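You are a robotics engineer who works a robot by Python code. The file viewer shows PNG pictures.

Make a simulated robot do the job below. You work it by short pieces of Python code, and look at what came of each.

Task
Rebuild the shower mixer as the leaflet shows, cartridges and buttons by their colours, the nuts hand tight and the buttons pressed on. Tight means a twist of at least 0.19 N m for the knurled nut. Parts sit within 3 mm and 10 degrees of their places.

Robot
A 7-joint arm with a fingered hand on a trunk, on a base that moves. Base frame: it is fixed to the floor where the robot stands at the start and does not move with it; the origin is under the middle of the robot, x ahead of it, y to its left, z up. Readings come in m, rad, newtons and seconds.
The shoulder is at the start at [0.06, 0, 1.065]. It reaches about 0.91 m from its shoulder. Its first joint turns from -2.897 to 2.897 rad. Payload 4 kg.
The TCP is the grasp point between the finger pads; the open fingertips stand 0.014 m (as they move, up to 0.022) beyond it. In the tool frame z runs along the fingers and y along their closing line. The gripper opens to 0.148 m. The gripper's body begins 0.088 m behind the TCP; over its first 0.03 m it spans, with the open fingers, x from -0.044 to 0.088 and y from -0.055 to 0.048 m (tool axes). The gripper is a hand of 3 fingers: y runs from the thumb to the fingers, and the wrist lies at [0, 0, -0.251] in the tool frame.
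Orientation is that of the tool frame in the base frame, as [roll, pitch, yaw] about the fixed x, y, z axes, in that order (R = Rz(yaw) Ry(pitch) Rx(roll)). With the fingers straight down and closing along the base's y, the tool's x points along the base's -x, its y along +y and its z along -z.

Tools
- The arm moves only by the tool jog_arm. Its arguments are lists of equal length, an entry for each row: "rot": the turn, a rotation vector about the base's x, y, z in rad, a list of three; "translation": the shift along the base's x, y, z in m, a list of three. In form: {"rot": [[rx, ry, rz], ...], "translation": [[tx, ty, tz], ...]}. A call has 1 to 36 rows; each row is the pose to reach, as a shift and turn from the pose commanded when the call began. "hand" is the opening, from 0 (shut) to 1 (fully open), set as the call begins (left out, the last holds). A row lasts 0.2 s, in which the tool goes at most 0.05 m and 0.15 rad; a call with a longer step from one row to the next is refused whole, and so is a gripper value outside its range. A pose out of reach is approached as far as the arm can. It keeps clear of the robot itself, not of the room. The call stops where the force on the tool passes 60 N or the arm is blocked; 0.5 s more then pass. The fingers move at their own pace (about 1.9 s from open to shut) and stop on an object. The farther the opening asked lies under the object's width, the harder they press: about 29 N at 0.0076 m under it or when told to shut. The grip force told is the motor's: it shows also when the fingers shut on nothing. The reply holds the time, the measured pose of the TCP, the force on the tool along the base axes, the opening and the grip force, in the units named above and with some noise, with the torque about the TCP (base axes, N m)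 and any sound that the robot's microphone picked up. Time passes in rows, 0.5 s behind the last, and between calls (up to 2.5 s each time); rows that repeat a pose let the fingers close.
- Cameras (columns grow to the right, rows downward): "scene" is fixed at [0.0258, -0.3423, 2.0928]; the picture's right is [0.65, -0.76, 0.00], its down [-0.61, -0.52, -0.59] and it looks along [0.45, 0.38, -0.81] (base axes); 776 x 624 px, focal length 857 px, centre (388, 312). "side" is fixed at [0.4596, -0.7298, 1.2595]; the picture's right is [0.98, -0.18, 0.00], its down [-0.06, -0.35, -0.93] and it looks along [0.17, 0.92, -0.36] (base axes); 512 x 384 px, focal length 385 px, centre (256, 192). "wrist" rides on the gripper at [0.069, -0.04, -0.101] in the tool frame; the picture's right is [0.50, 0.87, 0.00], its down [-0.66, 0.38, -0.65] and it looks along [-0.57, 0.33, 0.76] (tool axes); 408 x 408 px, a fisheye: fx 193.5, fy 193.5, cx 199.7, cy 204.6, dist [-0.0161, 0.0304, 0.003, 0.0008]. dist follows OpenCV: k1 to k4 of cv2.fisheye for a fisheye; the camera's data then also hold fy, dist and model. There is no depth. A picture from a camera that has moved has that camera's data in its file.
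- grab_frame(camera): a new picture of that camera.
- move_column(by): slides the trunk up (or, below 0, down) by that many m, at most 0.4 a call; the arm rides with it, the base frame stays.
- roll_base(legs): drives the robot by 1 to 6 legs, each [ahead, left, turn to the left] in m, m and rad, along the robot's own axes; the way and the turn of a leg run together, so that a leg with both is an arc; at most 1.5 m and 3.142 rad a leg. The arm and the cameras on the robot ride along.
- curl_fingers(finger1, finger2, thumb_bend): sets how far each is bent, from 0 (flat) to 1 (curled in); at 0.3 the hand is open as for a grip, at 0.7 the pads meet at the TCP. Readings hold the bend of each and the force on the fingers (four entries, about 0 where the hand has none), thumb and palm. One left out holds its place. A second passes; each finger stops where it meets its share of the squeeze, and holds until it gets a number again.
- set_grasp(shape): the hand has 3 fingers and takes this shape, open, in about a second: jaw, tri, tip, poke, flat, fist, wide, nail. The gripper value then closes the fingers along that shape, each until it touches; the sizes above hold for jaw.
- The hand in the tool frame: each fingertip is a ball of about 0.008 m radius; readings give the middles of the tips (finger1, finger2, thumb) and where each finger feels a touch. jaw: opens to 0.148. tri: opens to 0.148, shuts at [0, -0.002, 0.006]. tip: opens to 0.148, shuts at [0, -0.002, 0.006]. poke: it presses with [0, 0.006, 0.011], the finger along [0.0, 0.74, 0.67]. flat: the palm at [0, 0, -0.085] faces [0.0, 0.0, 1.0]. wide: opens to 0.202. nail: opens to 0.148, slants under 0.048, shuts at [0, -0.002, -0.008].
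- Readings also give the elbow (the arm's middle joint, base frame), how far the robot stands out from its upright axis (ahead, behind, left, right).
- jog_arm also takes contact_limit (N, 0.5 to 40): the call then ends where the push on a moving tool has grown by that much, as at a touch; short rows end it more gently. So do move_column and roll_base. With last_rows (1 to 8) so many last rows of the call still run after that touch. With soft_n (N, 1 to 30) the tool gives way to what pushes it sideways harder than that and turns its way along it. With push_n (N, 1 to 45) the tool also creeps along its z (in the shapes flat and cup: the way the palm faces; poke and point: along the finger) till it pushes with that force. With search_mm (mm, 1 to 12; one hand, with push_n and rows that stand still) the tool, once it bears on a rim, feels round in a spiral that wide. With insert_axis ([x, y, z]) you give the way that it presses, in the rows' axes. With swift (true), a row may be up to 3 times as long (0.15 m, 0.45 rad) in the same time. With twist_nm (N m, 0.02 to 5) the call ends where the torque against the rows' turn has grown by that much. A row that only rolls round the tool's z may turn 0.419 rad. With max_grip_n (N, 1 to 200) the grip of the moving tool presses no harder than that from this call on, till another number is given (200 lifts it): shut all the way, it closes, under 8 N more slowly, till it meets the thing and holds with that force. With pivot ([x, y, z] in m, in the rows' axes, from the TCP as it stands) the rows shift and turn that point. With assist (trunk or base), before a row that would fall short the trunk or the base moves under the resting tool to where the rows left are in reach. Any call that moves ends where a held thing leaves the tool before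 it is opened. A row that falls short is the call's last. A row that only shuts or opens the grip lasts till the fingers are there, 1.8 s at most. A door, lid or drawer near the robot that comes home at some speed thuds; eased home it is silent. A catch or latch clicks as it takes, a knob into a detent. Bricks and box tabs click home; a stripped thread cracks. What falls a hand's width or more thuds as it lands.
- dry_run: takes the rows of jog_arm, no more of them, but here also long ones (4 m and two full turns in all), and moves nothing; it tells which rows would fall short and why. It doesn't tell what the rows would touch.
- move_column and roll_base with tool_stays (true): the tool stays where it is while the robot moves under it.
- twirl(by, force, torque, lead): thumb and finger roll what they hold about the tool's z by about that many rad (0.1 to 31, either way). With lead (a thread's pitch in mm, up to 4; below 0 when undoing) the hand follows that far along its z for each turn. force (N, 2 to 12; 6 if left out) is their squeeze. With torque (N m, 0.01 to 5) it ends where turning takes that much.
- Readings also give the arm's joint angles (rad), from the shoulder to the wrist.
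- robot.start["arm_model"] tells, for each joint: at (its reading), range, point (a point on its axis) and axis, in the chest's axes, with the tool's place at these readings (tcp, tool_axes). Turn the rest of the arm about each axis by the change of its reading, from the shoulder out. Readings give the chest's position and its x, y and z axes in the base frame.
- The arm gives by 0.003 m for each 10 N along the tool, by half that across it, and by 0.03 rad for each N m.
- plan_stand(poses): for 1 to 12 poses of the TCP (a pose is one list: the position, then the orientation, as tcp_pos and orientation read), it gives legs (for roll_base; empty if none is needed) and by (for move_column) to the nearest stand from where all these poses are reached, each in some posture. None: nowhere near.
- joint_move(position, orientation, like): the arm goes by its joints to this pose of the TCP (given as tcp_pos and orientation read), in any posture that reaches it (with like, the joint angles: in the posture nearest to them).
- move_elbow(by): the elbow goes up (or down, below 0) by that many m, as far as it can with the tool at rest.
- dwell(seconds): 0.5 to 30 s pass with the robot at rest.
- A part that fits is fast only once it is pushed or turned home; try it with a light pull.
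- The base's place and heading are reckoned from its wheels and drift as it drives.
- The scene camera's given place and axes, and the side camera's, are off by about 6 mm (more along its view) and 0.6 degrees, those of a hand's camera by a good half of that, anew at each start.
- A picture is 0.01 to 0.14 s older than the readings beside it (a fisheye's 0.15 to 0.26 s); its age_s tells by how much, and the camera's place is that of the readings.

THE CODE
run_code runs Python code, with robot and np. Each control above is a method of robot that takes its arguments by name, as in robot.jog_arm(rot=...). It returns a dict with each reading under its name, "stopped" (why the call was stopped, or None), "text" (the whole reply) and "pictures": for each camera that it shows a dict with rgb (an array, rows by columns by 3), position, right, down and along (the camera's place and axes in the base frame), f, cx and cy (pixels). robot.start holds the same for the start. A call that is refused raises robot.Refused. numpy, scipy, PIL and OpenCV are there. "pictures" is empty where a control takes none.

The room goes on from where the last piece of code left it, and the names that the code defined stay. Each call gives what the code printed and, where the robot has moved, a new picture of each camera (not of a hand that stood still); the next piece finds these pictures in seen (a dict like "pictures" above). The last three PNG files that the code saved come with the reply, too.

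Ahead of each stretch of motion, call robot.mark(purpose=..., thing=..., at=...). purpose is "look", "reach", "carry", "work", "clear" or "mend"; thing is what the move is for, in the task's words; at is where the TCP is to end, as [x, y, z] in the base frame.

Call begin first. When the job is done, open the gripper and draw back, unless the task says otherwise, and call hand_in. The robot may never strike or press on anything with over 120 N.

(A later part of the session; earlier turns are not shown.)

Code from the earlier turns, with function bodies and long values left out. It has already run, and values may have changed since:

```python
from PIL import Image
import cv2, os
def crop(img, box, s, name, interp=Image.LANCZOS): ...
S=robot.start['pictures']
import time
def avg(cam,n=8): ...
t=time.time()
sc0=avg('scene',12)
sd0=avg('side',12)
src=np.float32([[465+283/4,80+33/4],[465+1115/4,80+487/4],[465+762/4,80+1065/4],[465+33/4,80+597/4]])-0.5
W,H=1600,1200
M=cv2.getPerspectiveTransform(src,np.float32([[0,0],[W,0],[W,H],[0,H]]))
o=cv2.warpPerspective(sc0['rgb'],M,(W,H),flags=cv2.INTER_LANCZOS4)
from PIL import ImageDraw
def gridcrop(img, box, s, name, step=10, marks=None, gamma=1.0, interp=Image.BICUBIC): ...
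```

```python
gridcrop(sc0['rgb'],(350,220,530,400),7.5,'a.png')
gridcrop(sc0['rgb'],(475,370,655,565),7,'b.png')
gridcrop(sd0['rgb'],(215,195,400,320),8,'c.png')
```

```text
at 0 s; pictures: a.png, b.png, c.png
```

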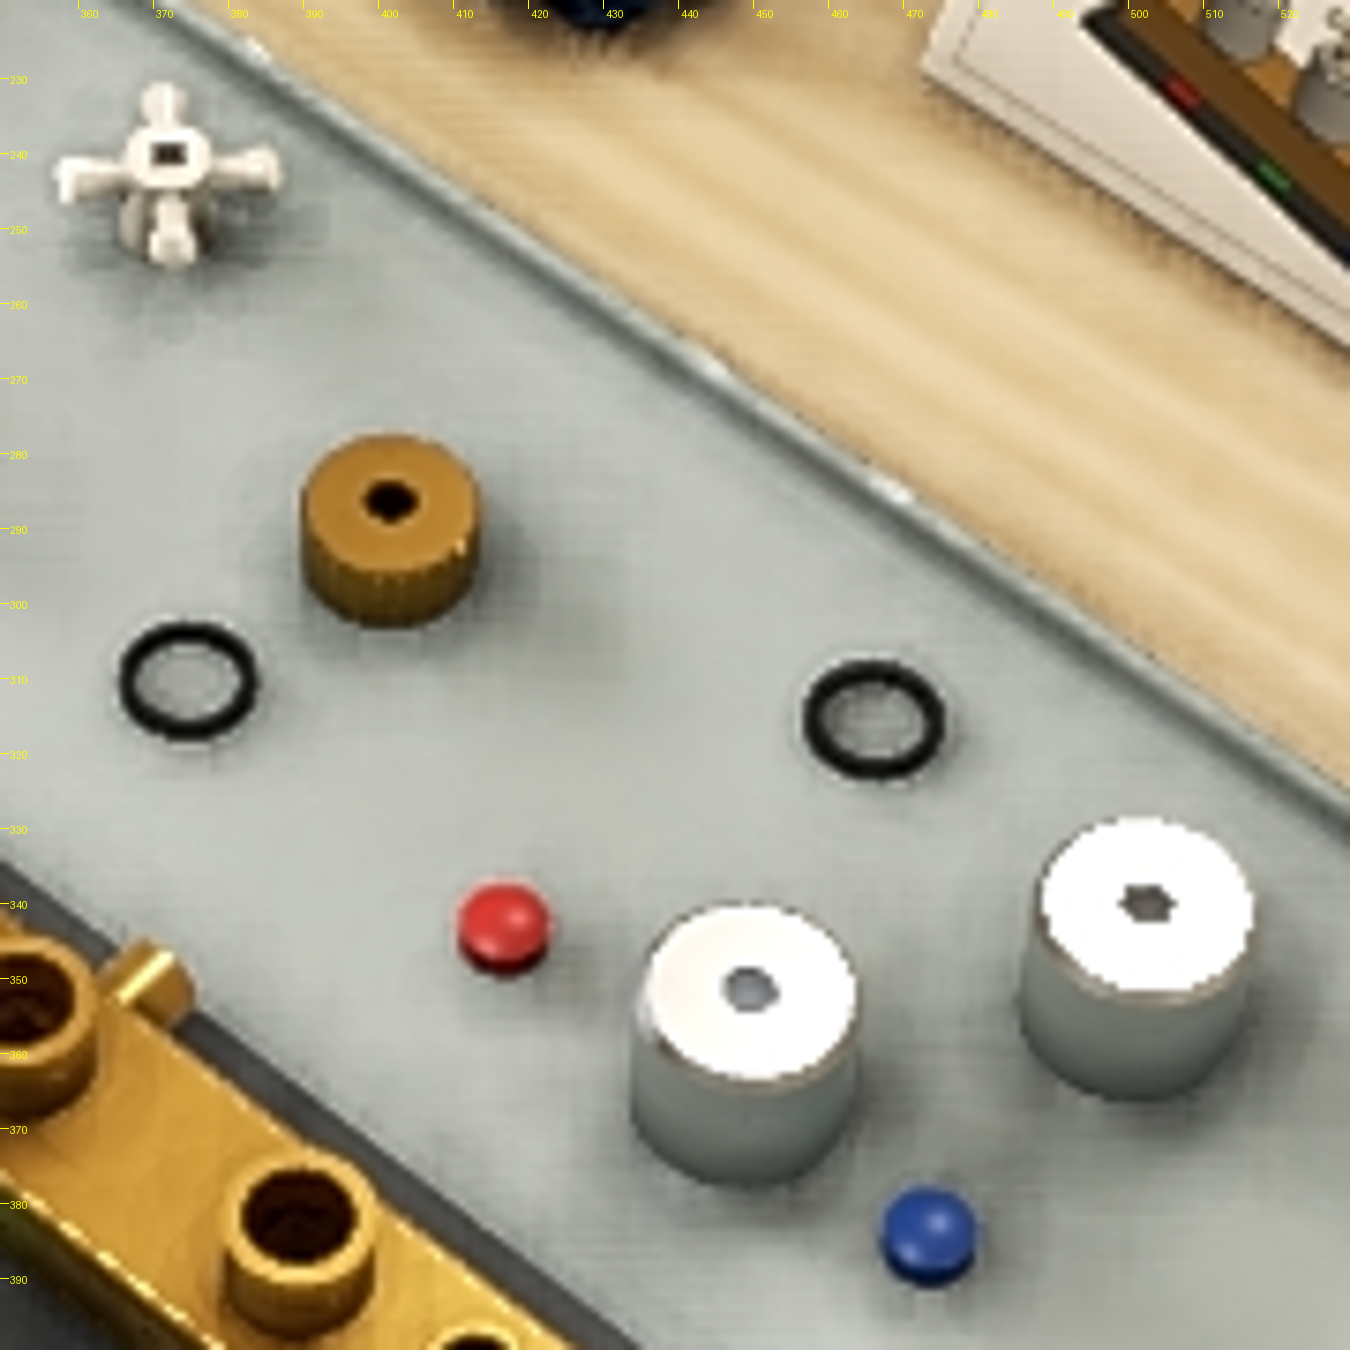

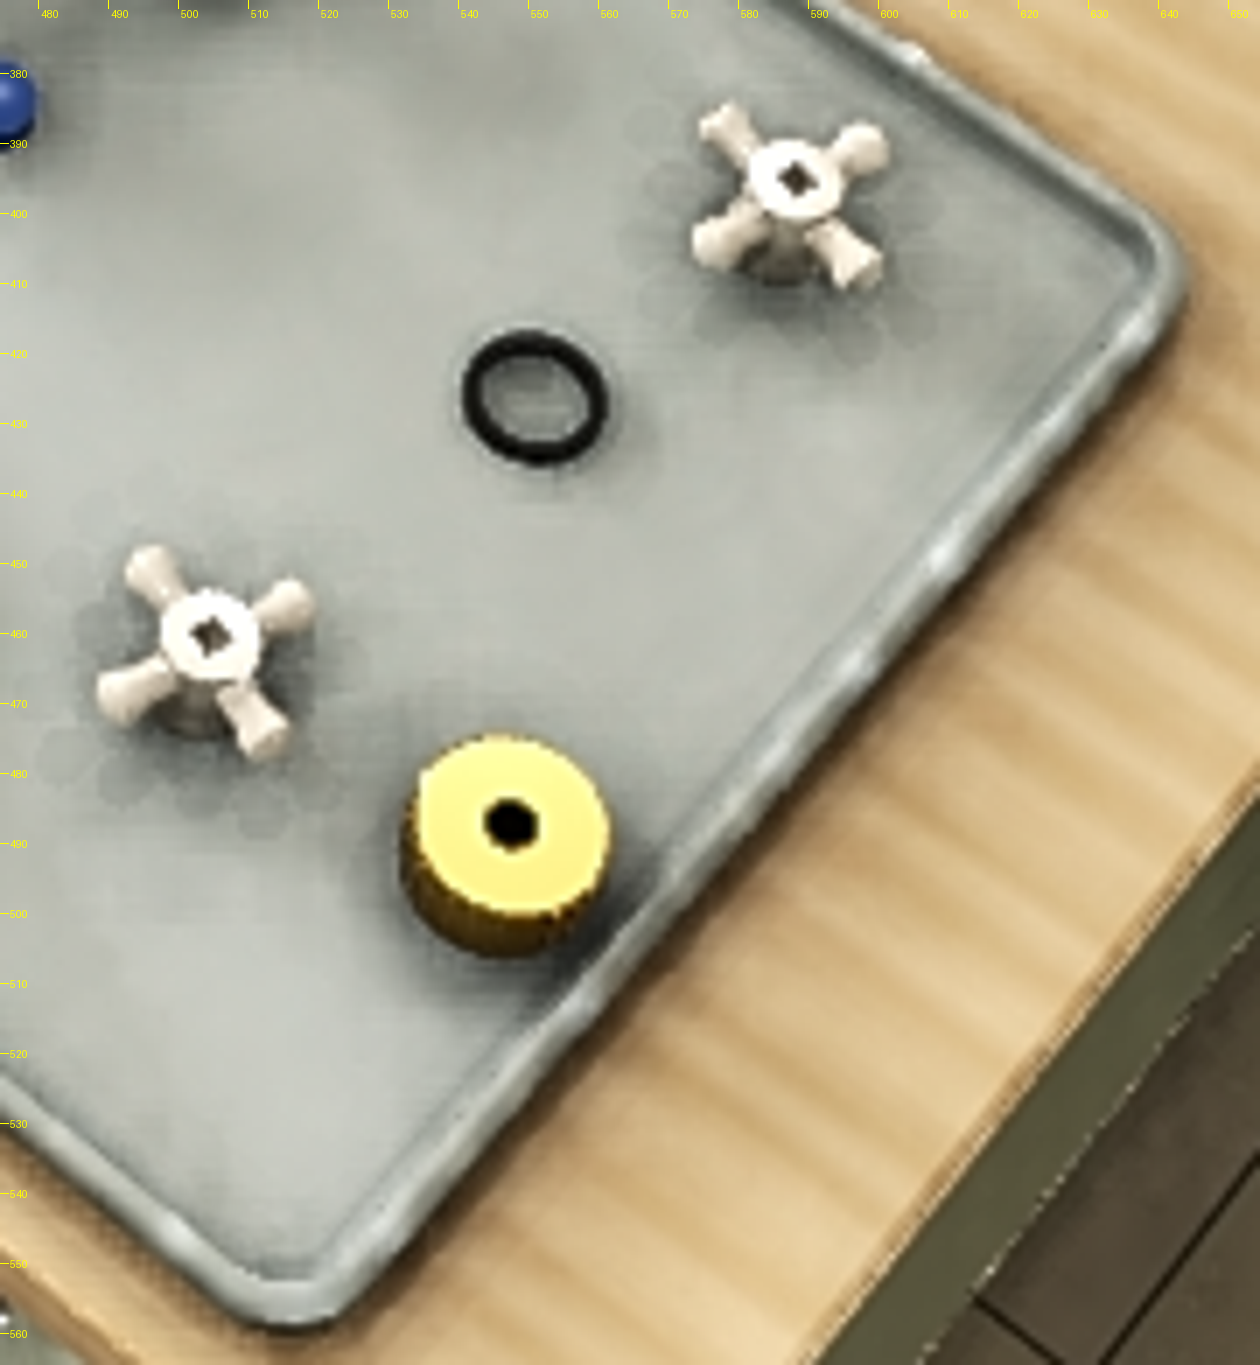

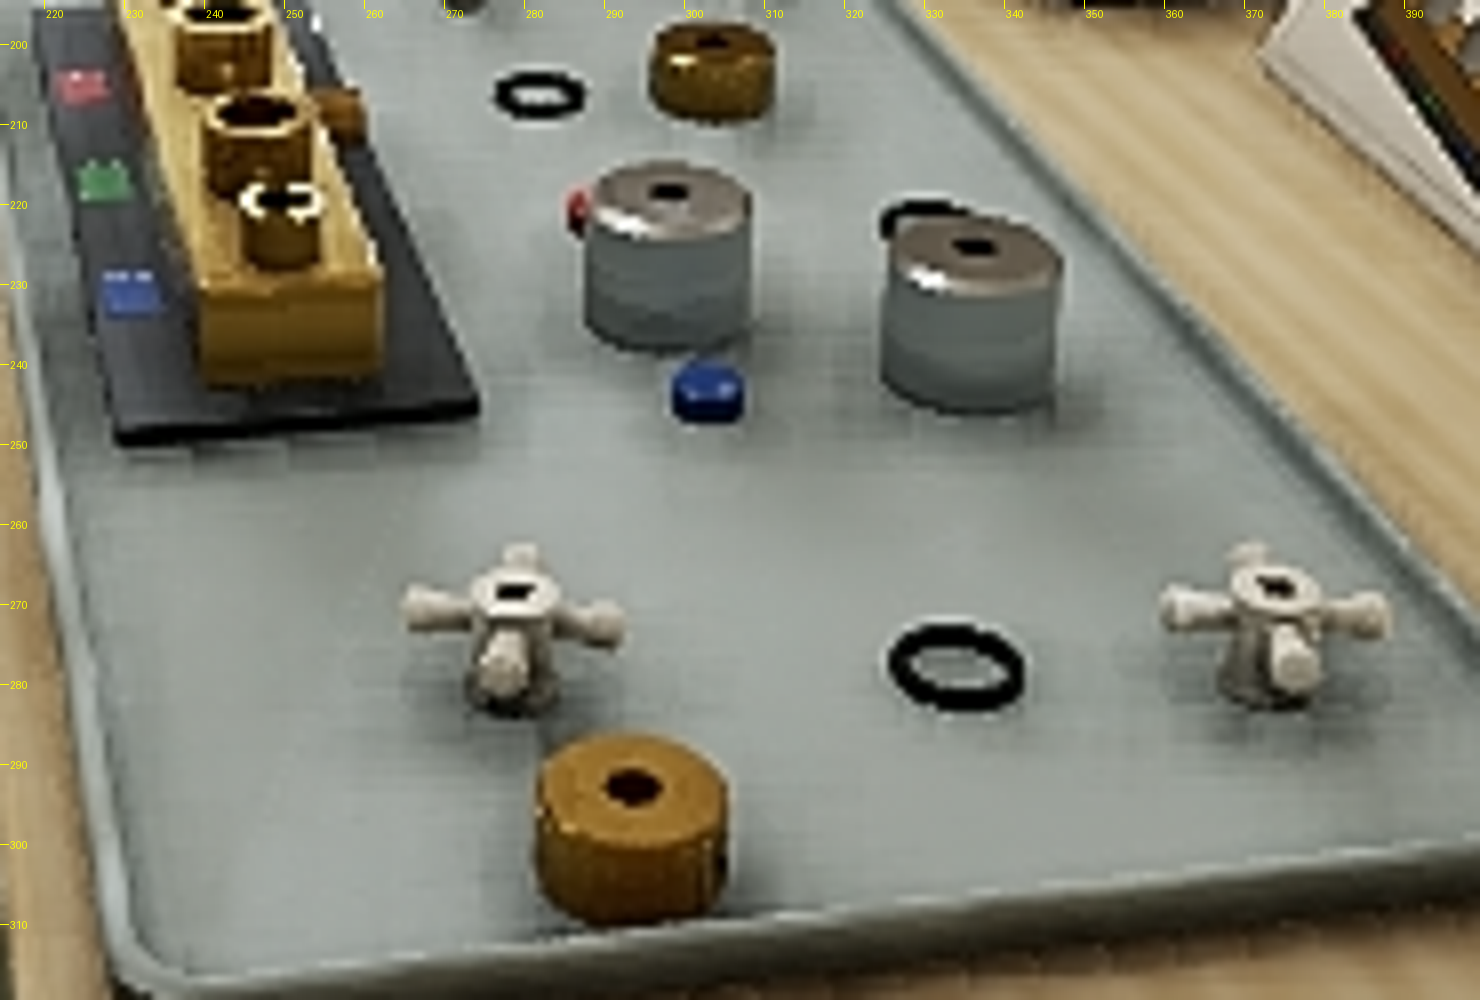

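```python
from scipy.spatial.transform import Rotation as Rot
from scipy.optimize import least_squares
np.set_printoptions(precision=4,suppress=True,linewidth=160)
def camof(p):
    R=np.array([p['right'],p['down'],p['along']],float).T
    U,_,Vt=np.linalg.svd(R); R=U@Vt
    return dict(R=R,t=np.array(p['position'],float),f=p['f'],cx=p['cx'],cy=p['cy'],dist=p.get('dist'))
def proj(c,P):
    P=np.atleast_2d(P); q=(P-c['t'])@c['R']
    if c['dist'] is None:
        return np.c_[c['f']*q[:,0]/q[:,2]+c['cx'], c['f']*q[:,1]/q[:,2]+c['cy']]
    r=np.hypot(q[:,0],q[:,1])+1e-12; th=np.arctan2(r,q[:,2]); k=c['dist']
    td=th*(1+k[0]*th**2+k[1]*th**4+k[2]*th**6+k[3]*th**8)
    return np.c_[c['f']*td*q[:,0]/r+c['cx'], c['f']*td*q[:,1]/r+c['cy']]
def ray(c,uv):
    x=(uv[0]-c['cx'])/c['f']; y=(uv[1]-c['cy'])/c['f']
    if c['dist'] is None: d=np.array([x,y,1.])
    else:
        td=np.hypot(x,y)+1e-12; k=c['dist']; th=td
        for i in range(20):
            g=th*(1+k[0]*th**2+k[1]*th**4+k[2]*th**6+k[3]*th**8)-td
            th-=g/(1+3*k[0]*th**2+5*k[1]*th**4+7*k[2]*th**6+9*k[3]*th**8)
        d=np.array([np.sin(th)*x/td,np.sin(th)*y/td,np.cos(th)])
    d=c['R']@d; return d/np.linalg.norm(d)
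def onz(c,uv,z):
    d=ray(c,uv); return c['t']+d*(z-c['t'][2])/d[2]
def tri(obs):
    A=np.zeros((3,3)); b=np.zeros(3)
    for c,uv in obs:
        d=ray(c,uv); M=np.eye(3)-np.outer(d,d); A+=M; b+=M@c['t']
    return np.linalg.solve(A,b)
def cv_(box,s,D): return {k:np.array([box[0]+v[0]/s,box[1]+v[1]/s]) for k,v in D.items()}
OS={}; OD={}
OS.update(cv_((195,170),9,dict(sl1=(918,177),tipB=(563,287),tipR=(757,425),tipG=(957,572),vA=(465,705),vB=(1242,970),nA=(180,917),bG=(1195,648),cB=(587,432),cR=(777,568),cG=(975,712))))
OS.update(cv_((255,295),7,dict(p1=(288,112),hR=(433,214),hG=(683,407),hB=(945,608),p2=(1108,750),pc1=(70,303),pc2=(368,50),pc3=(1351,805),pc4=(1053,1100),mR=(332,450),mG=(573,644),mB=(828,848))))
OS.update(cv_((350,220),7.5,dict(h1=(168,153),nB=(391,500),r1=(189,681),r2=(874,720),bR=(504,921),sl2=(749,989),sl3=(1146,902),bB=(930,1228))))
OS.update(cv_((475,370),7,dict(h2=(796,178),r3=(535,398),h3=(211,634),nC=(511,824))))
OD.update(cv_((210,148),12,dict(sl1=(953,186),tipB=(641,85),tipR=(680,148),tipG=(717,197),vA=(438,294),vB=(754,486),nA=(176,318),bG=(925,428),h1=(1164,437),nB=(1130,627),r1=(870,707),p1=(323,408),hR=(347,456),hG=(390,582),hB=(444,732),pc1=(107,578),pc2=(513,553),mR=(183,696))))
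OD.update(cv_((215,195),8,dict(p2=(281,200),sl2=(670,191),sl3=(974,246),bB=(707,379),h3=(514,592),h2=(1275,586),r3=(957,668),nC=(633,787),pc4=(114,432),pc3=(479,399),mG=(105,180),mB=(131,292))))
CS0=camof(sc0); CD0=camof(sd0)
for k in OS:
    if k in OD:
        P=tri([(CS0,OS[k]),(CD0,OD[k])]); print(k,P,proj(CS0,P)[0]-OS[k],proj(CD0,P)[0]-OD[k])
```

```text
sl1 [0.8281 0.5857 0.8527] [-1.4326  1.822 ] [ 1.1028 -0.6315]
tipB [0.7325 0.5947 0.8872] [-1.5329  2.0685] [ 1.1876 -0.6858]
tipR [0.7327 0.5372 0.884 ] [-1.6056  2.1647] [ 1.2763 -0.7359]
tipG [0.7292 0.474  0.8877] [-1.3484  1.8072] [ 1.0995 -0.6302]
vA [0.6646 0.5637 0.8345] [-1.2901  1.8702] [ 1.0642 -0.6078]
vB [0.7208 0.3891 0.8334] [-1.0764  1.4844] [ 0.9436 -0.535 ]
nA [0.5872 0.5702 0.8295] [-1.3107  2.024 ] [ 1.1152 -0.6327]
bG [0.7884 0.4667 0.8181] [-1.1492  1.5078] [ 0.9538 -0.5394]
p1 [0.603  0.3661 0.8705] [-0.9308  1.4164] [ 0.8589 -0.4862]
hR [0.6014 0.3134 0.8764] [-0.7975  1.2173] [ 0.7581 -0.4286]
hG [0.5989 0.2274 0.8772] [-0.706   1.0927] [ 0.7125 -0.403 ]
hB [0.5972 0.1422 0.8768] [-0.5904  0.9284] [ 0.6366 -0.3607]
p2 [0.596  0.0905 0.8703] [-0.4231  0.6757] [ 0.4787 -0.2717]
pc1 [0.549  0.3982 0.8154] [-0.7409  1.22  ] [ 0.7152 -0.403 ]
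pc2 [0.657  0.3956 0.8162] [-0.9907  1.4678] [ 0.901  -0.5121]
pc3 [0.6482 0.0547 0.8172] [-0.1449  0.2225] [ 0.1665 -0.0942]
pc4 [0.5407 0.0597 0.8144] [-0.2268  0.4214] [ 0.2935 -0.1704]
mR [0.5601 0.315  0.8158] [-0.7353  1.221 ] [ 0.7466 -0.4233]
mG [0.558  0.2295 0.817 ] [-0.4359  0.7392] [ 0.4721 -0.2681]
mB [0.5561 0.1437 0.8168] [-0.2982  0.5205] [ 0.348  -0.1992]
h1 [0.8341 0.3903 0.8397] [-1.2753  1.5753] [ 1.0669 -0.597 ]
nB [0.7897 0.2773 0.8327] [-1.0043  1.2765] [ 0.904 -0.502]
r1 [0.7274 0.2896 0.8107] [-0.8265  1.1406] [ 0.7703 -0.4329]
sl2 [0.723  0.1125 0.8526] [-0.5054  0.6725] [ 0.5123 -0.2832]
sl3 [0.8015 0.0567 0.8536] [-0.6544  0.7691] [ 0.6565 -0.3477]
bB [0.7176 0.0521 0.8187] [-0.2754  0.3776] [ 0.2985 -0.1645]
h2 [ 0.8134 -0.1162  0.8404] [-0.301   0.3293] [ 0.3423 -0.1677]
r3 [ 0.7386 -0.0967  0.8122] [-0.0737  0.0965] [ 0.0887 -0.0472]
h3 [ 0.6257 -0.0791  0.8364] [ 0.0352 -0.0568] [-0.0464  0.0265]
nC [ 0.6342 -0.1577  0.8319] [ 0.2864 -0.4624] [-0.4071  0.2335]
at 0 s; pictures: none, as the robot has not moved
```

```python
for n,uv,z in [('tableNL',(134,263),0.805),('tableNR',(552,612),0.805),('tableFL',(404,69),0.805),('foot',(285,508),0.02),('foot2',(207,448),0.02),('foot3',(420,622),0.02),('basket rim a',(307,470),0.25),('basket rim b',(392,565),0.25),('basket bot',(385,572),0.0),('leafTL',(536,88),1.05),('leafBL',(473,229),0.805),('leafBR',(655,346),0.805)]:
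    print(n,onz(CS0,uv,z))
print(tri([(CS0,(535.7,88.3)),(CD0,(370+425/7,105+75/7))]))
print(tri([(CS0,(134,263)),(CD0,(201.5,170.5))]),tri([(CS0,(552,612)),(CD0,(221,362))]))
gridcrop(sc0['rgb'],(150,370,560,624),3.5,'a.png',step=20)
wr0=avg('wrist',6)
gridcrop(wr0['rgb'],(0,0,408,408),3.2,'b.png',step=20)
ori=[np.pi,0,np.pi]
P=[[0.828,0.586,0.83],[0.834,0.39,0.83],[0.813,-0.116,0.83],[0.634,-0.158,0.82],[0.587,0.57,0.82],[0.6,0.228,0.88],[0.6,0.228,1.0],[0.828,0.586,0.92]]
print(robot.plan_stand(poses=[p+ori for p in P]))
```

```text
tableNL [0.516  0.7262 0.805 ]
tableNR [ 0.4845 -0.2707  0.805 ]
tableFL [1.3126 0.706  0.805 ]
foot [0.5389 0.4435 0.02  ]
foot2 [0.5253 0.7236 0.02  ]
foot3 [ 0.5414 -0.0021  0.02  ]
basket rim a [0.5833 0.3837 0.25  ]
basket rim b [0.5393 0.0844 0.25  ]
basket bot [0.5842 0.144  0.    ]
leafTL [1.1852 0.283  1.05  ]
leafBL [1.0152 0.2775 0.805 ]
leafBR [ 1.0028 -0.1448  0.805 ]
[1.1546 0.2707 1.0709]
[0.5125 0.7285 0.7992] [ 0.487  -0.27    0.8042]
{'stopped': None, 'text': 'legs: None\nby: None', 'legs': None, 'by': None, 'pictures': {}}
at 0 s; pictures: scene, wrist, side, a.png, b.png
```

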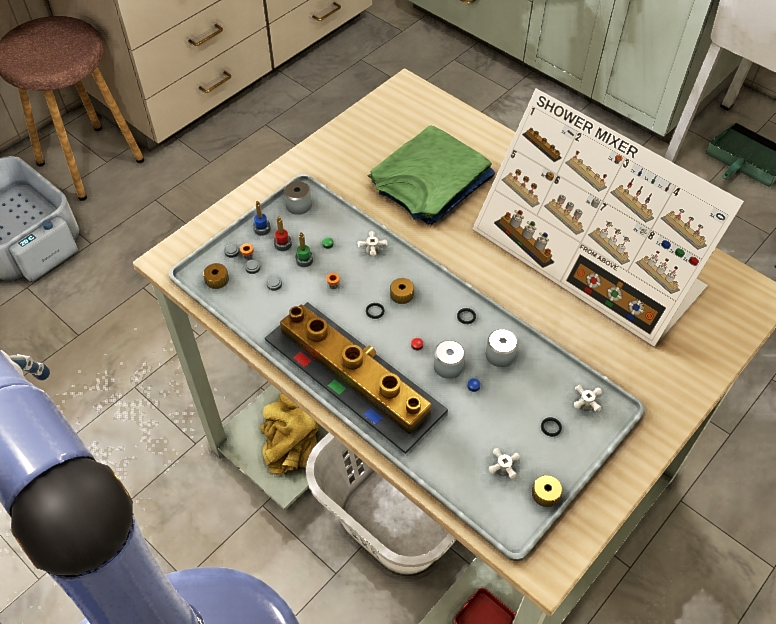

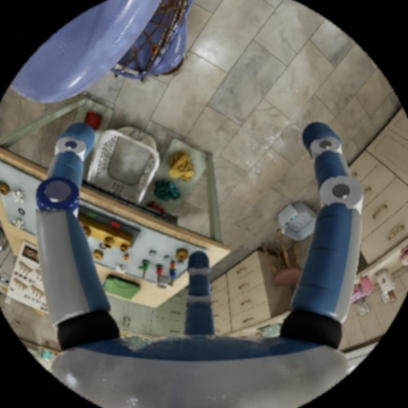

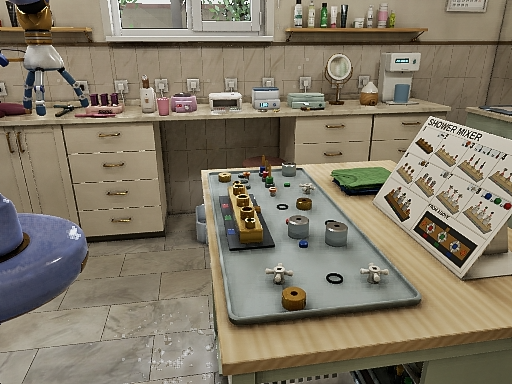

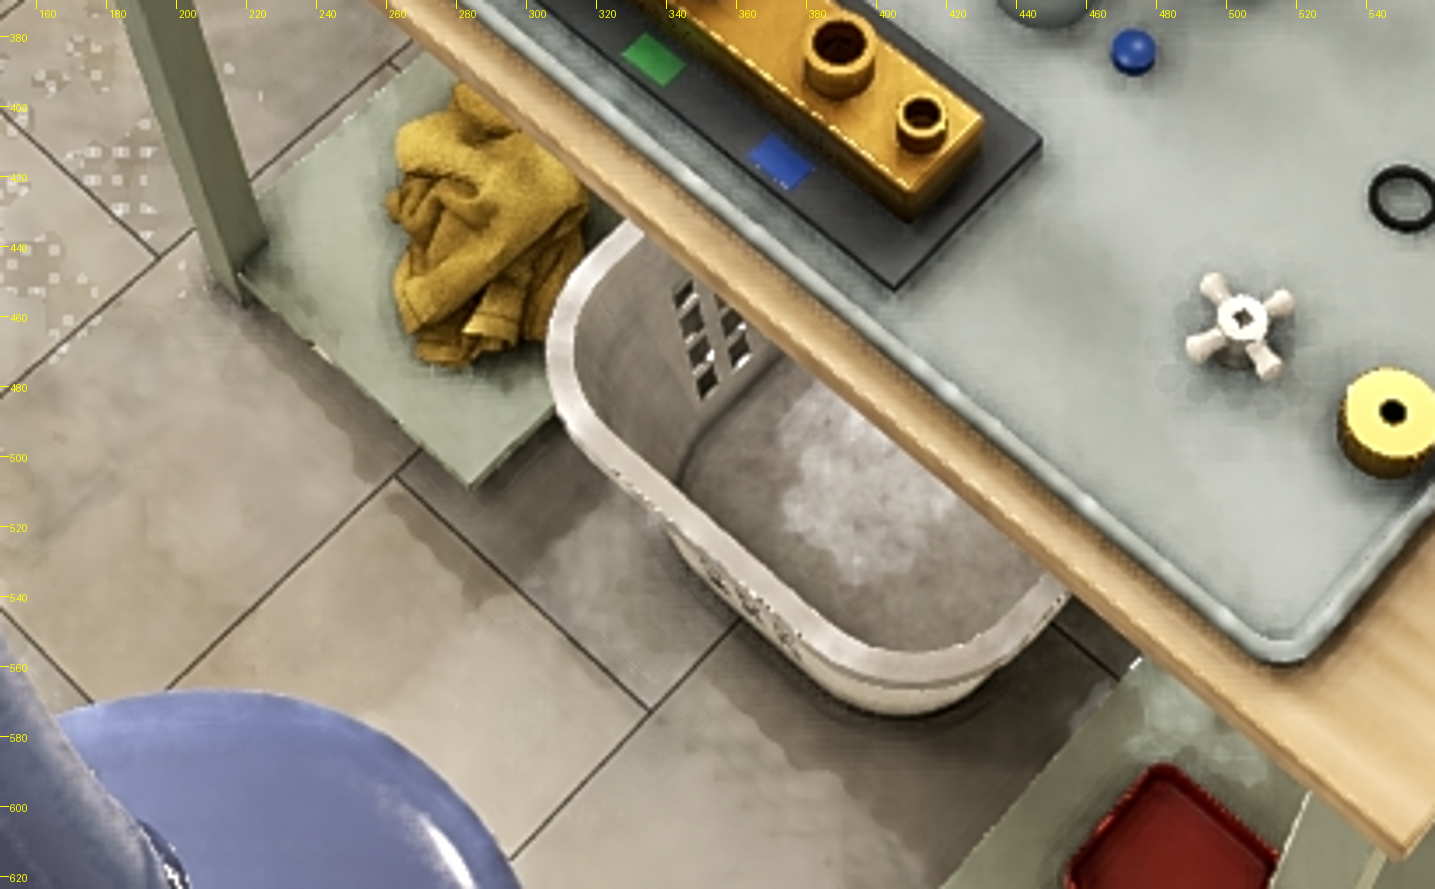

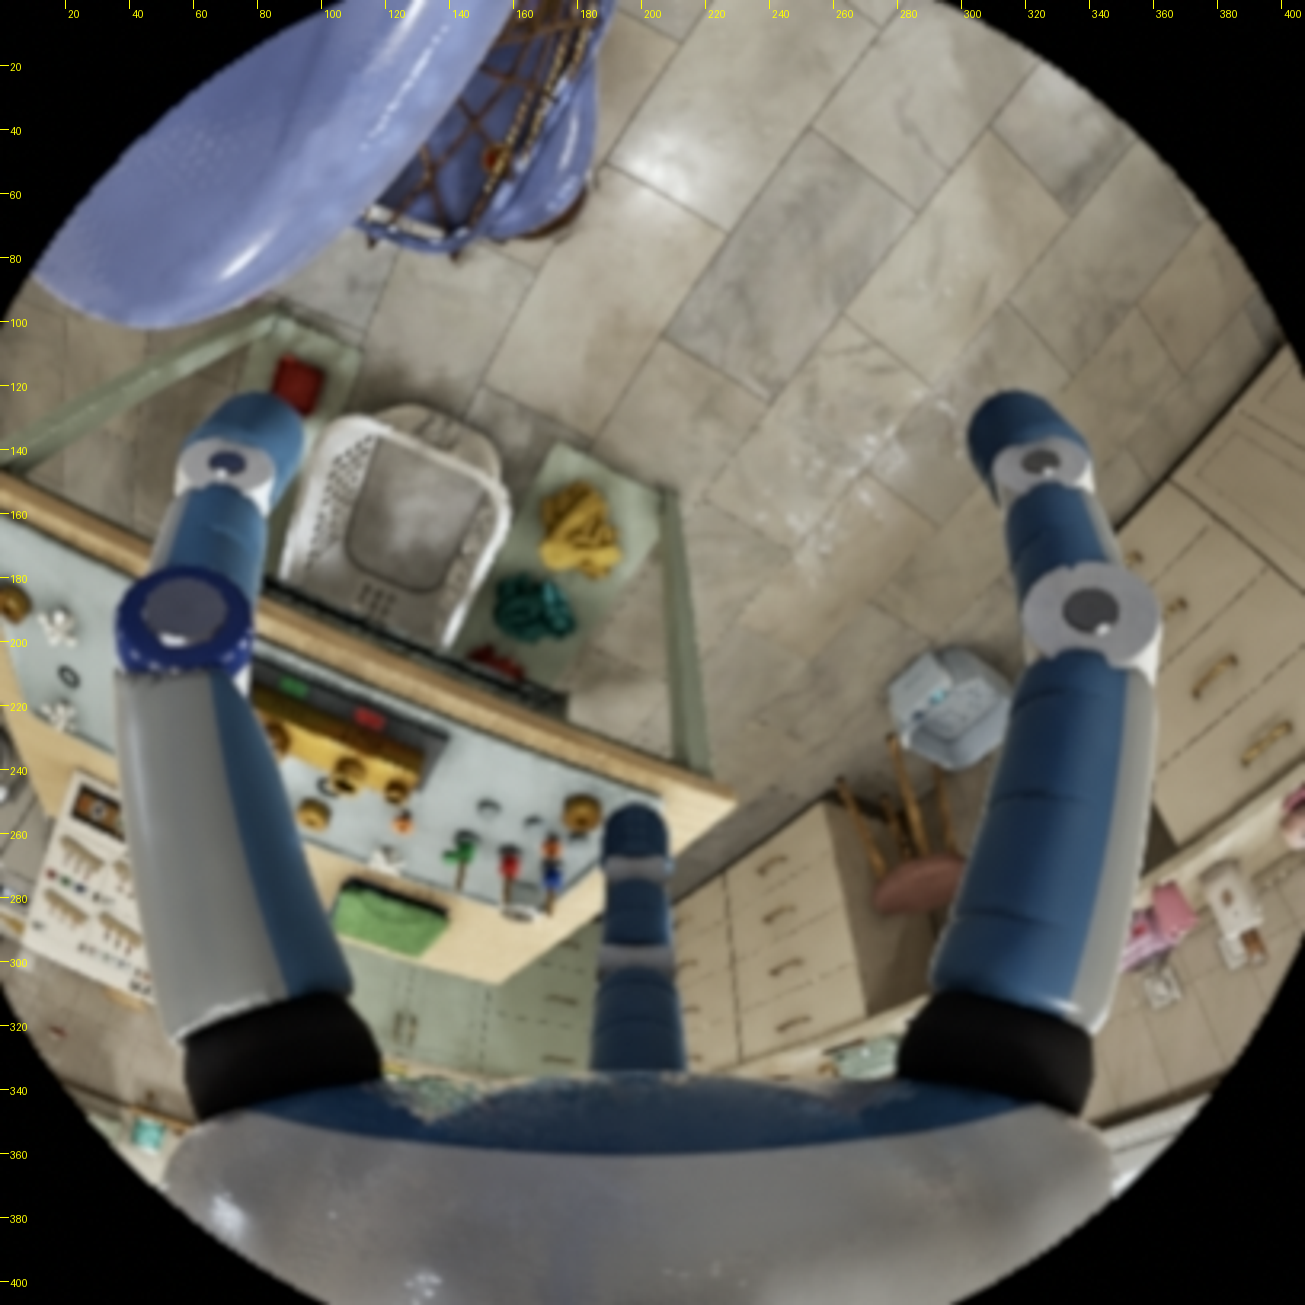

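```python
AM=robot.start['arm_model']
def fk(q,full=False):
    R=np.eye(3); t=np.zeros(3); pts=[]
    for i in range(7):
        a=np.array(AM['axis'][i],float); a/=np.linalg.norm(a); p=np.array(AM['point'][i])
        pts.append(R@p+t)
        Ri=Rot.from_rotvec(a*(q[i]-AM['at'][i])).as_matrix()
        t=R@(p-Ri@p)+t; R=R@Ri
    P=R@np.array(AM['tcp'])+t; Rt=R@np.array(AM['tool_axes']).T
    return (P,Rt,pts) if full else (P,Rt)
for q4 in [0.035,0.1,0.2,0.3,0.4,0.5,0.7,1.0]:
    q=np.array(AM['at']); q[3]=q4; pts=fk(q,True)[2]; print(q4,np.linalg.norm(pts[5]-pts[1]))
ori=[np.pi,0,np.pi/2]
for PP in ([[0.828,0.586,0.835]],[[0.813,-0.116,0.83]],[[0.828,0.586,0.835],[0.813,-0.116,0.83]],[[0.834,0.39,0.83],[0.813,-0.116,0.83],[0.732,0.595,0.83],[0.634,-0.158,0.82]],[[0.834,0.39,0.83],[0.828,0.586,0.835],[0.7386,-0.0967,0.82],[0.634,-0.158,0.82],[0.80,0.057,0.835]]):
    print(robot.plan_stand(poses=[p+ori for p in PP])['text'])
```

```text
0.035 0.6611927098386712
0.1 0.6628398849113851
0.2 0.6640071729636255
0.3 0.663515440807546
0.4 0.6613659189703535
0.5 0.6575639865392772
0.7 0.6450450592599188
1.0 0.6142443085470906
legs: [[0.225, 0.525, 0.0]]
by: 0.0
legs: [[0.225, -0.075, 0.0]]
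by: 0.0
legs: None
by: None
legs: [[0.225, 0.225, 0.0]]
by: 0.0
legs: [[0.225, 0.3, 0.0]]
by: 0.0
at 0 s; pictures: scene, wrist, side
```

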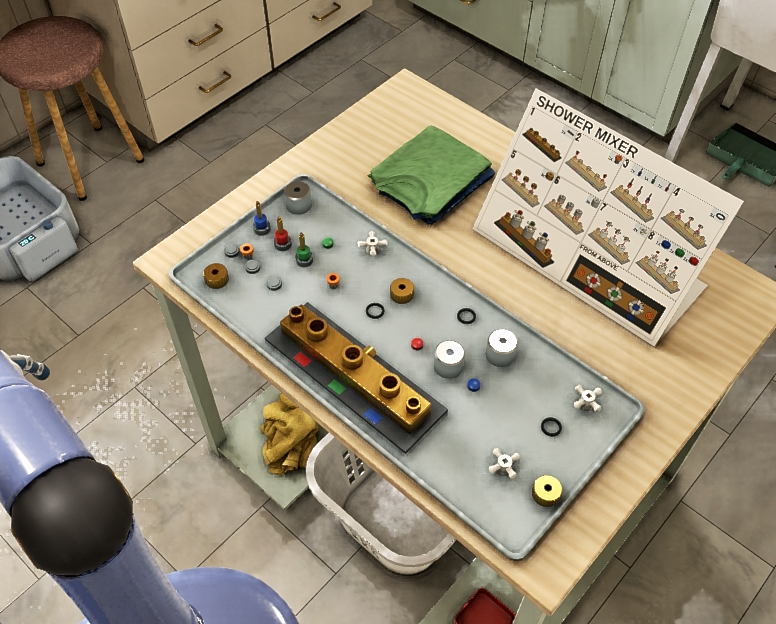

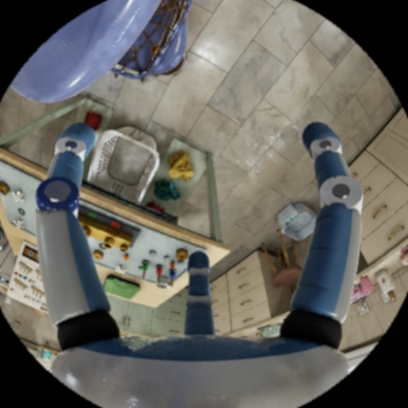

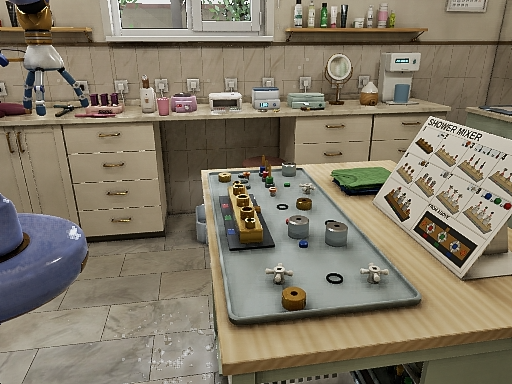

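```python
gridcrop(wr0['rgb'],(70,195,240,315),8,'a.png',step=10)
gridcrop(wr0['rgb'],(0,140,100,260),9,'b.png',step=10)
```

```text
at 0 s; pictures: a.png, b.png
```

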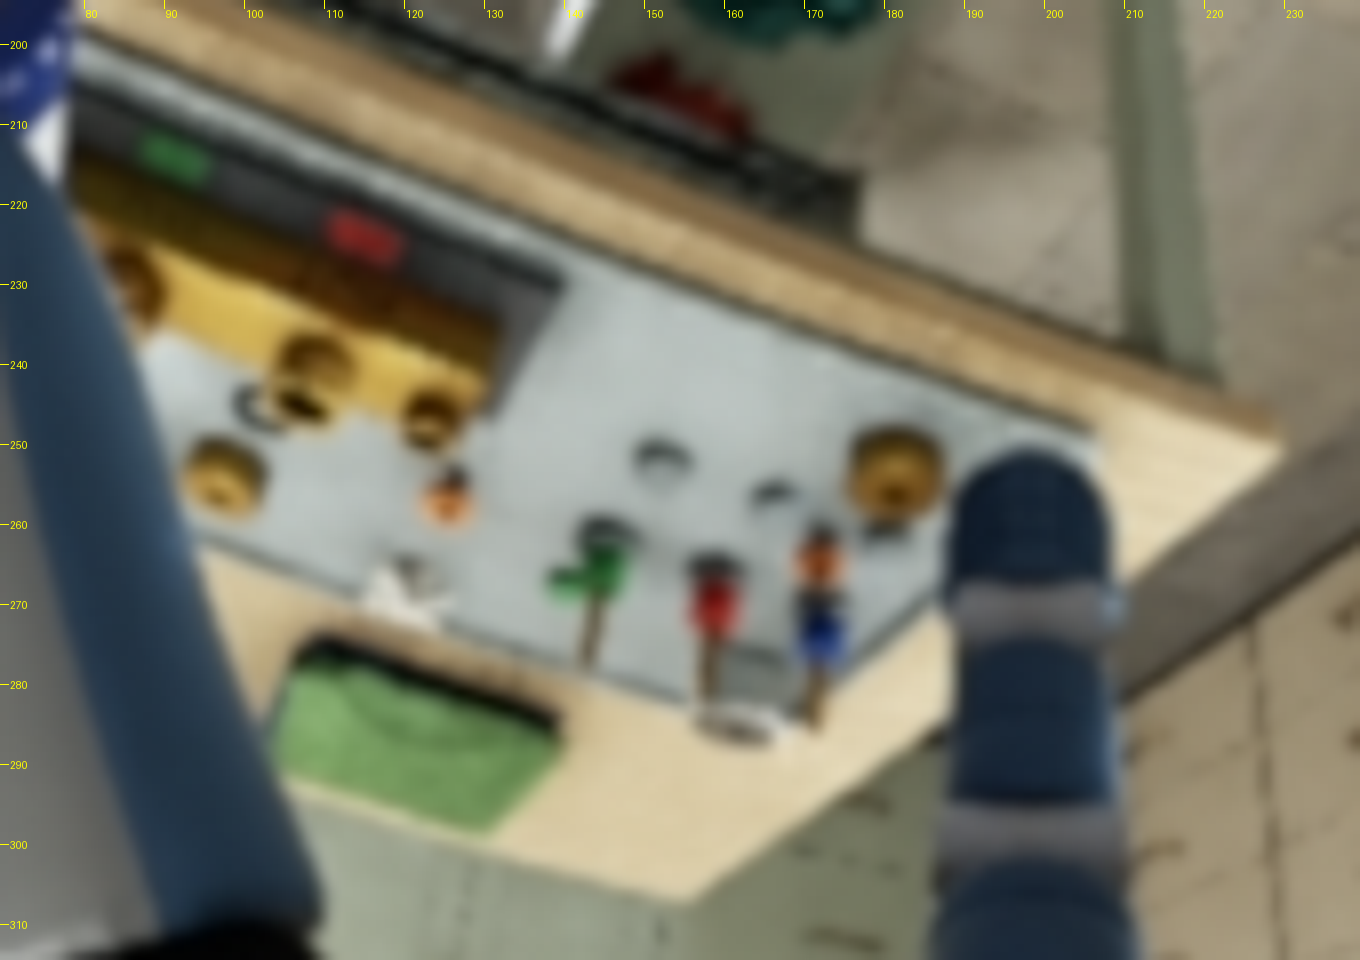

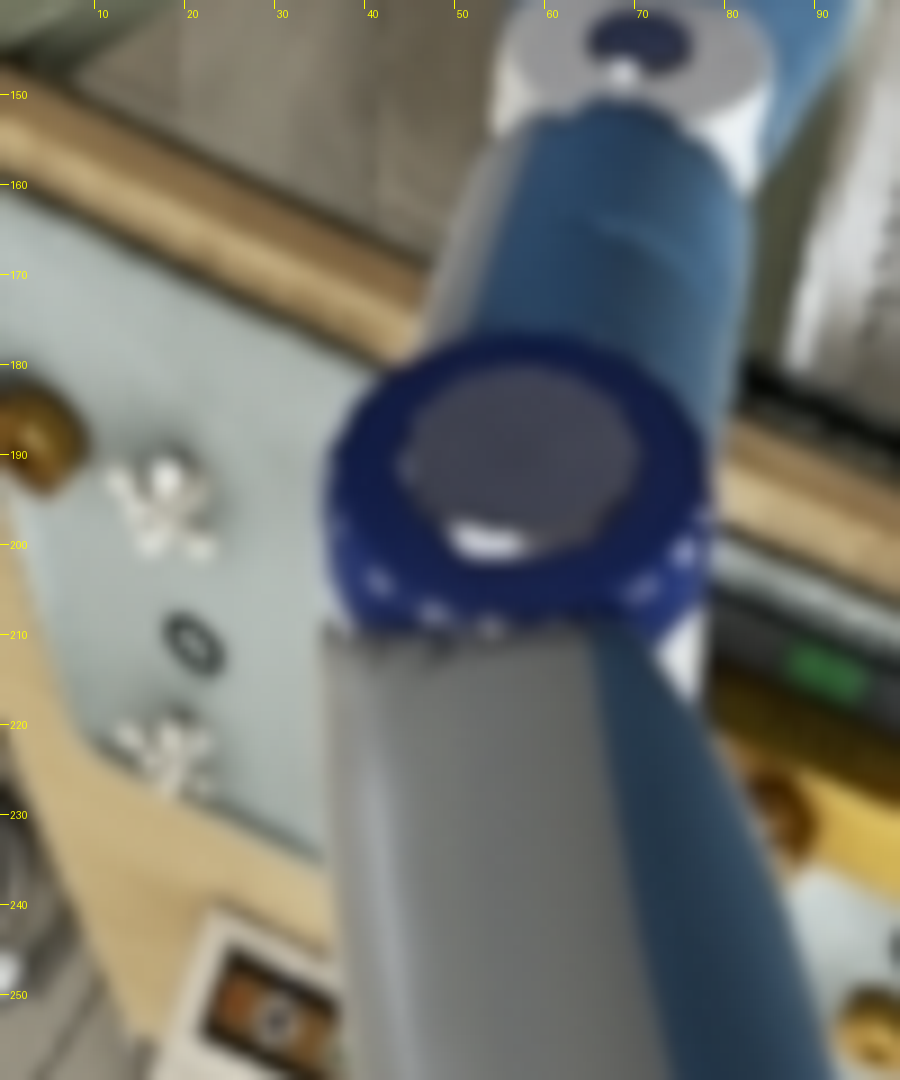

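```python
OW0={}
OW0.update(cv_((70,195),8,dict(mG=(175,160),mR=(363,238),hR=(300,406),p1=(430,430),nA=(896,493),nB=(218,487),vB=(447,510),sl1=(738,735),tNL=(1284,448),tFL=(685,905),r1=(262,408))))
OW0.update(cv_((0,140),9,dict(r3=(194,644))))
OS['tNL']=np.array([133.8,263.5]); OS['tFL']=np.array([404.5,68.8]); OS['tNR']=np.array([150+1405/3.5,370+857/3.5])
OD['tNL']=np.array([195+37/6,140+182/6]); OD['tFL']=np.array([195+1172/6,140+120/6])
CW0=camof(wr0)
def adj(c,x):
    d=dict(c); d['R']=Rot.from_rotvec(x[3:6]).as_matrix()@c['R']; d['t']=c['t']+x[:3]; return d
names=list(OS.keys())
P0=[]
for k in names:
    P0.append(tri([(CS0,OS[k]),(CD0,OD[k])]) if k in OD else onz(CS0,OS[k],{'r2':0.812,'bR':0.819,'tNR':0.803}.get(k,0.845)))
groups=[['sl1','sl2','sl3'],['nA','nB','nC'],['h1','h2','h3'],['r1','r2','r3'],['bG','bB','bR'],['vA','vB'],['hR','hG','hB'],['p1','p2'],['pc1','pc2','pc3','pc4','mR','mG','mB'],['tNL','tFL','tNR'],['tipB','tipR','tipG'],['cB','cR','cG']]
def res(x):
    cs=adj(CS0,x[:6]); cd=adj(CD0,x[6:12]); cw=adj(CW0,x[12:18]); P=dict(zip(names,x[18:].reshape(-1,3)))
    r=[x[0:3]/0.005,x[3:6]/0.007,x[6:9]/0.005,x[9:12]/0.007,x[12:15]/0.003,x[15:18]/0.004]
    for k in names:
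        w=0.3 if k.startswith('tip') or k[0]=='t' else 1
        r.append(w*(proj(cs,P[k])[0]-OS[k])/0.3)
        if k in OD: r.append(w*(proj(cd,P[k])[0]-OD[k])/0.3)
        if k in OW0: r.append((proj(cw,P[k])[0]-OW0[k])/0.7)
    for g in groups:
        z=np.array([P[k][2] for k in g]); r.append((z-z.mean())/0.0003)
    for c in 'BRG': r.append((P['tip'+c]-P['c'+c])[:2]/0.001)
    return np.concatenate(r)
s=least_squares(res,np.r_[np.zeros(18),np.ravel(P0)],loss='soft_l1')
print(s.x[:18].reshape(3,6), np.sqrt(np.mean(s.fun**2)))
CS=adj(CS0,s.x[:6]); CD=adj(CD0,s.x[6:12]); PW=dict(zip(names,s.x[18:].reshape(-1,3)))
for k in names: print(k,PW[k])
```

```text
[[ 0.0017 -0.0004 -0.0032 -0.0053  0.0012  0.0134]
 [-0.0049 -0.0041  0.0042  0.0001  0.0047  0.001 ]
 [ 0.0007  0.0014 -0.0002  0.004   0.0002  0.0002]] 0.37316652521739463
sl1 [0.8158 0.5839 0.8528]
tipB [0.7204 0.5918 0.8871]
tipR [0.7201 0.5327 0.8871]
tipG [0.7191 0.4726 0.8871]
vA [0.6529 0.5601 0.8348]
vB [0.71   0.3867 0.8348]
nA [0.575  0.5639 0.8324]
bG [0.777  0.4649 0.8186]
cB [0.7204 0.5918 0.8421]
cR [0.72   0.5328 0.8421]
cG [0.7192 0.4726 0.8421]
p1 [0.5925 0.3623 0.8724]
hR [0.5911 0.3095 0.8791]
hG [0.5897 0.2246 0.8791]
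hB [0.5887 0.1398 0.8791]
p2 [0.5879 0.0885 0.8724]
pc1 [0.5378 0.3925 0.8187]
pc2 [0.6459 0.3918 0.8187]
pc3 [0.6402 0.0535 0.8187]
pc4 [0.5323 0.0562 0.8186]
mR [0.5499 0.3105 0.8187]
mG [0.5487 0.2261 0.8188]
mB [0.5475 0.1408 0.8188]
h1 [0.8247 0.3909 0.8382]
nB [0.7806 0.2773 0.8325]
r1 [0.7177 0.2882 0.8115]
r2 [0.8199 0.1543 0.8115]
bR [0.7106 0.1812 0.8186]
sl2 [0.7151 0.1126 0.8528]
sl3 [0.7948 0.0584 0.8528]
bB [0.7103 0.0525 0.8186]
h2 [ 0.8092 -0.1133  0.8382]
r3 [ 0.7331 -0.0953  0.8115]
h3 [ 0.6189 -0.0798  0.8382]
nC [ 0.6286 -0.1575  0.8325]
tNL [0.4977 0.7201 0.8021]
tFL [1.2924 0.7095 0.8021]
tNR [ 0.4792 -0.2736  0.8021]
at 0 s; pictures: none, as the robot has not moved
```

```python
LOG=[]
def show(r,keys=('stopped','time_s','tcp_pos','orientation','force','ft_torque','finger_gap','finger_force')):
    print({k:r.get(k) for k in keys})
robot.mark(purpose="reach",thing="first orange check valve",at=[0.653,0.560,0.90])
r=robot.roll_base(legs=[[0.208,0.243,0.0]])
print(r['text']); last=r
```

```text
time_s: 2.3
tcp_pos: [0.3276, 0.6155, 1.1131]
orientation: [3.14, -0.001, 3.141]
force: [0.1, -0.7, -0.3]
ft_torque: [-0.01, 0.0, -0.01]
finger_gap: 0.1478
finger_force: 0.1
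shape: jaw
bend: [0.3, 0.3, 0.3]
finger forces: [0.0, 0.0, 0.1, 0.0, 0.0, 0.0]
fingertips: [[0.0715, 0.0413, 0.0064], [-0.0706, 0.0408, 0.0058], [-0.0004, -0.0824, 0.006]]
joint angles: [-0.86, 0.049, 0.583, 1.751, -0.028, 1.351, -0.122]
elbow: [0.2831, 0.2929, 1.3978]
trunk travel left (down, up): [-0.5, 0.09]
robot x, y, heading: [0.2134, 0.2449, 0.001]
stands out: [0.261, 0.31, 0.423, 0.286]
chest position: [0.21, 0.2463, 1.0641]
chest axes: [[1.0, -0.0007, -0.0003], [0.0007, 1.0, -0.0005], [0.0003, 0.0005, 1.0]]
at 2 s; pictures: scene, wrist, side
```

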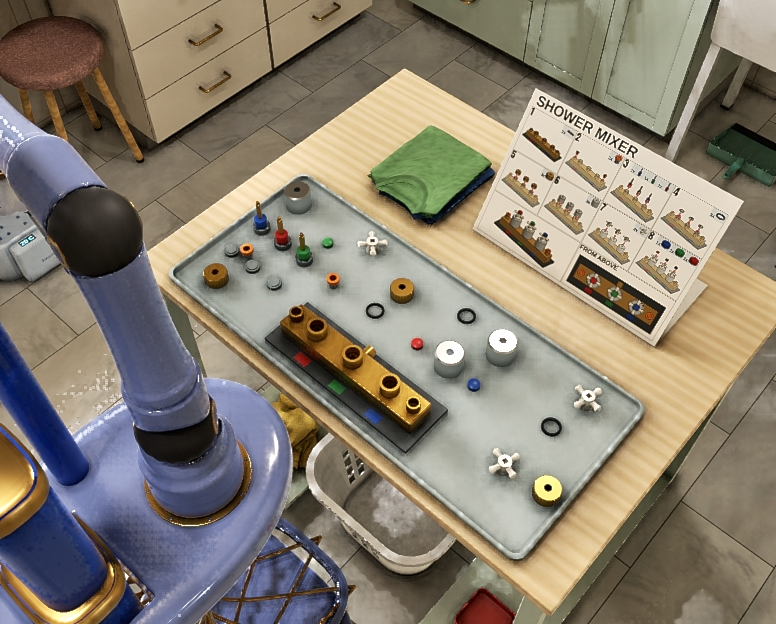

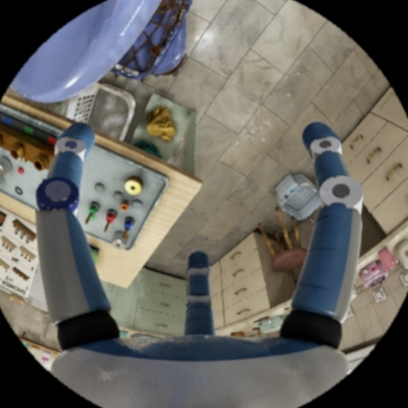

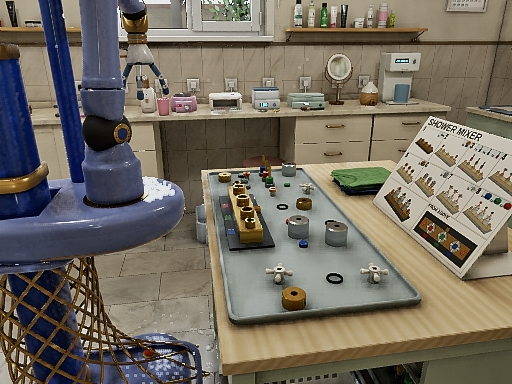

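```python
r=robot.grab_frame(camera='wrist'); print(r.keys()); print(r['text'])
L=[robot.grab_frame(camera='wrist') for i in range(5)]
for r in L: print(r['pictures']['wrist']['position'],r['pictures']['wrist']['along'],r.get('tcp_pos'),r.get('orientation'),r.get('time_s'))
```

```text
dict_keys(['stopped', 'text', 'taken', 'pictures'])
taken
[0.2588 0.5778 1.2131] [ 0.5664  0.3251 -0.7574] None None None
[0.2588 0.5778 1.2131] [ 0.5664  0.3251 -0.7574] None None None
[0.2588 0.5778 1.2131] [ 0.5664  0.3251 -0.7574] None None None
[0.2588 0.5778 1.2131] [ 0.5664  0.3251 -0.7574] None None None
[0.2588 0.5778 1.2131] [ 0.5664  0.3251 -0.7574] None None None
at 2 s; pictures: none, as the robot has not moved
```

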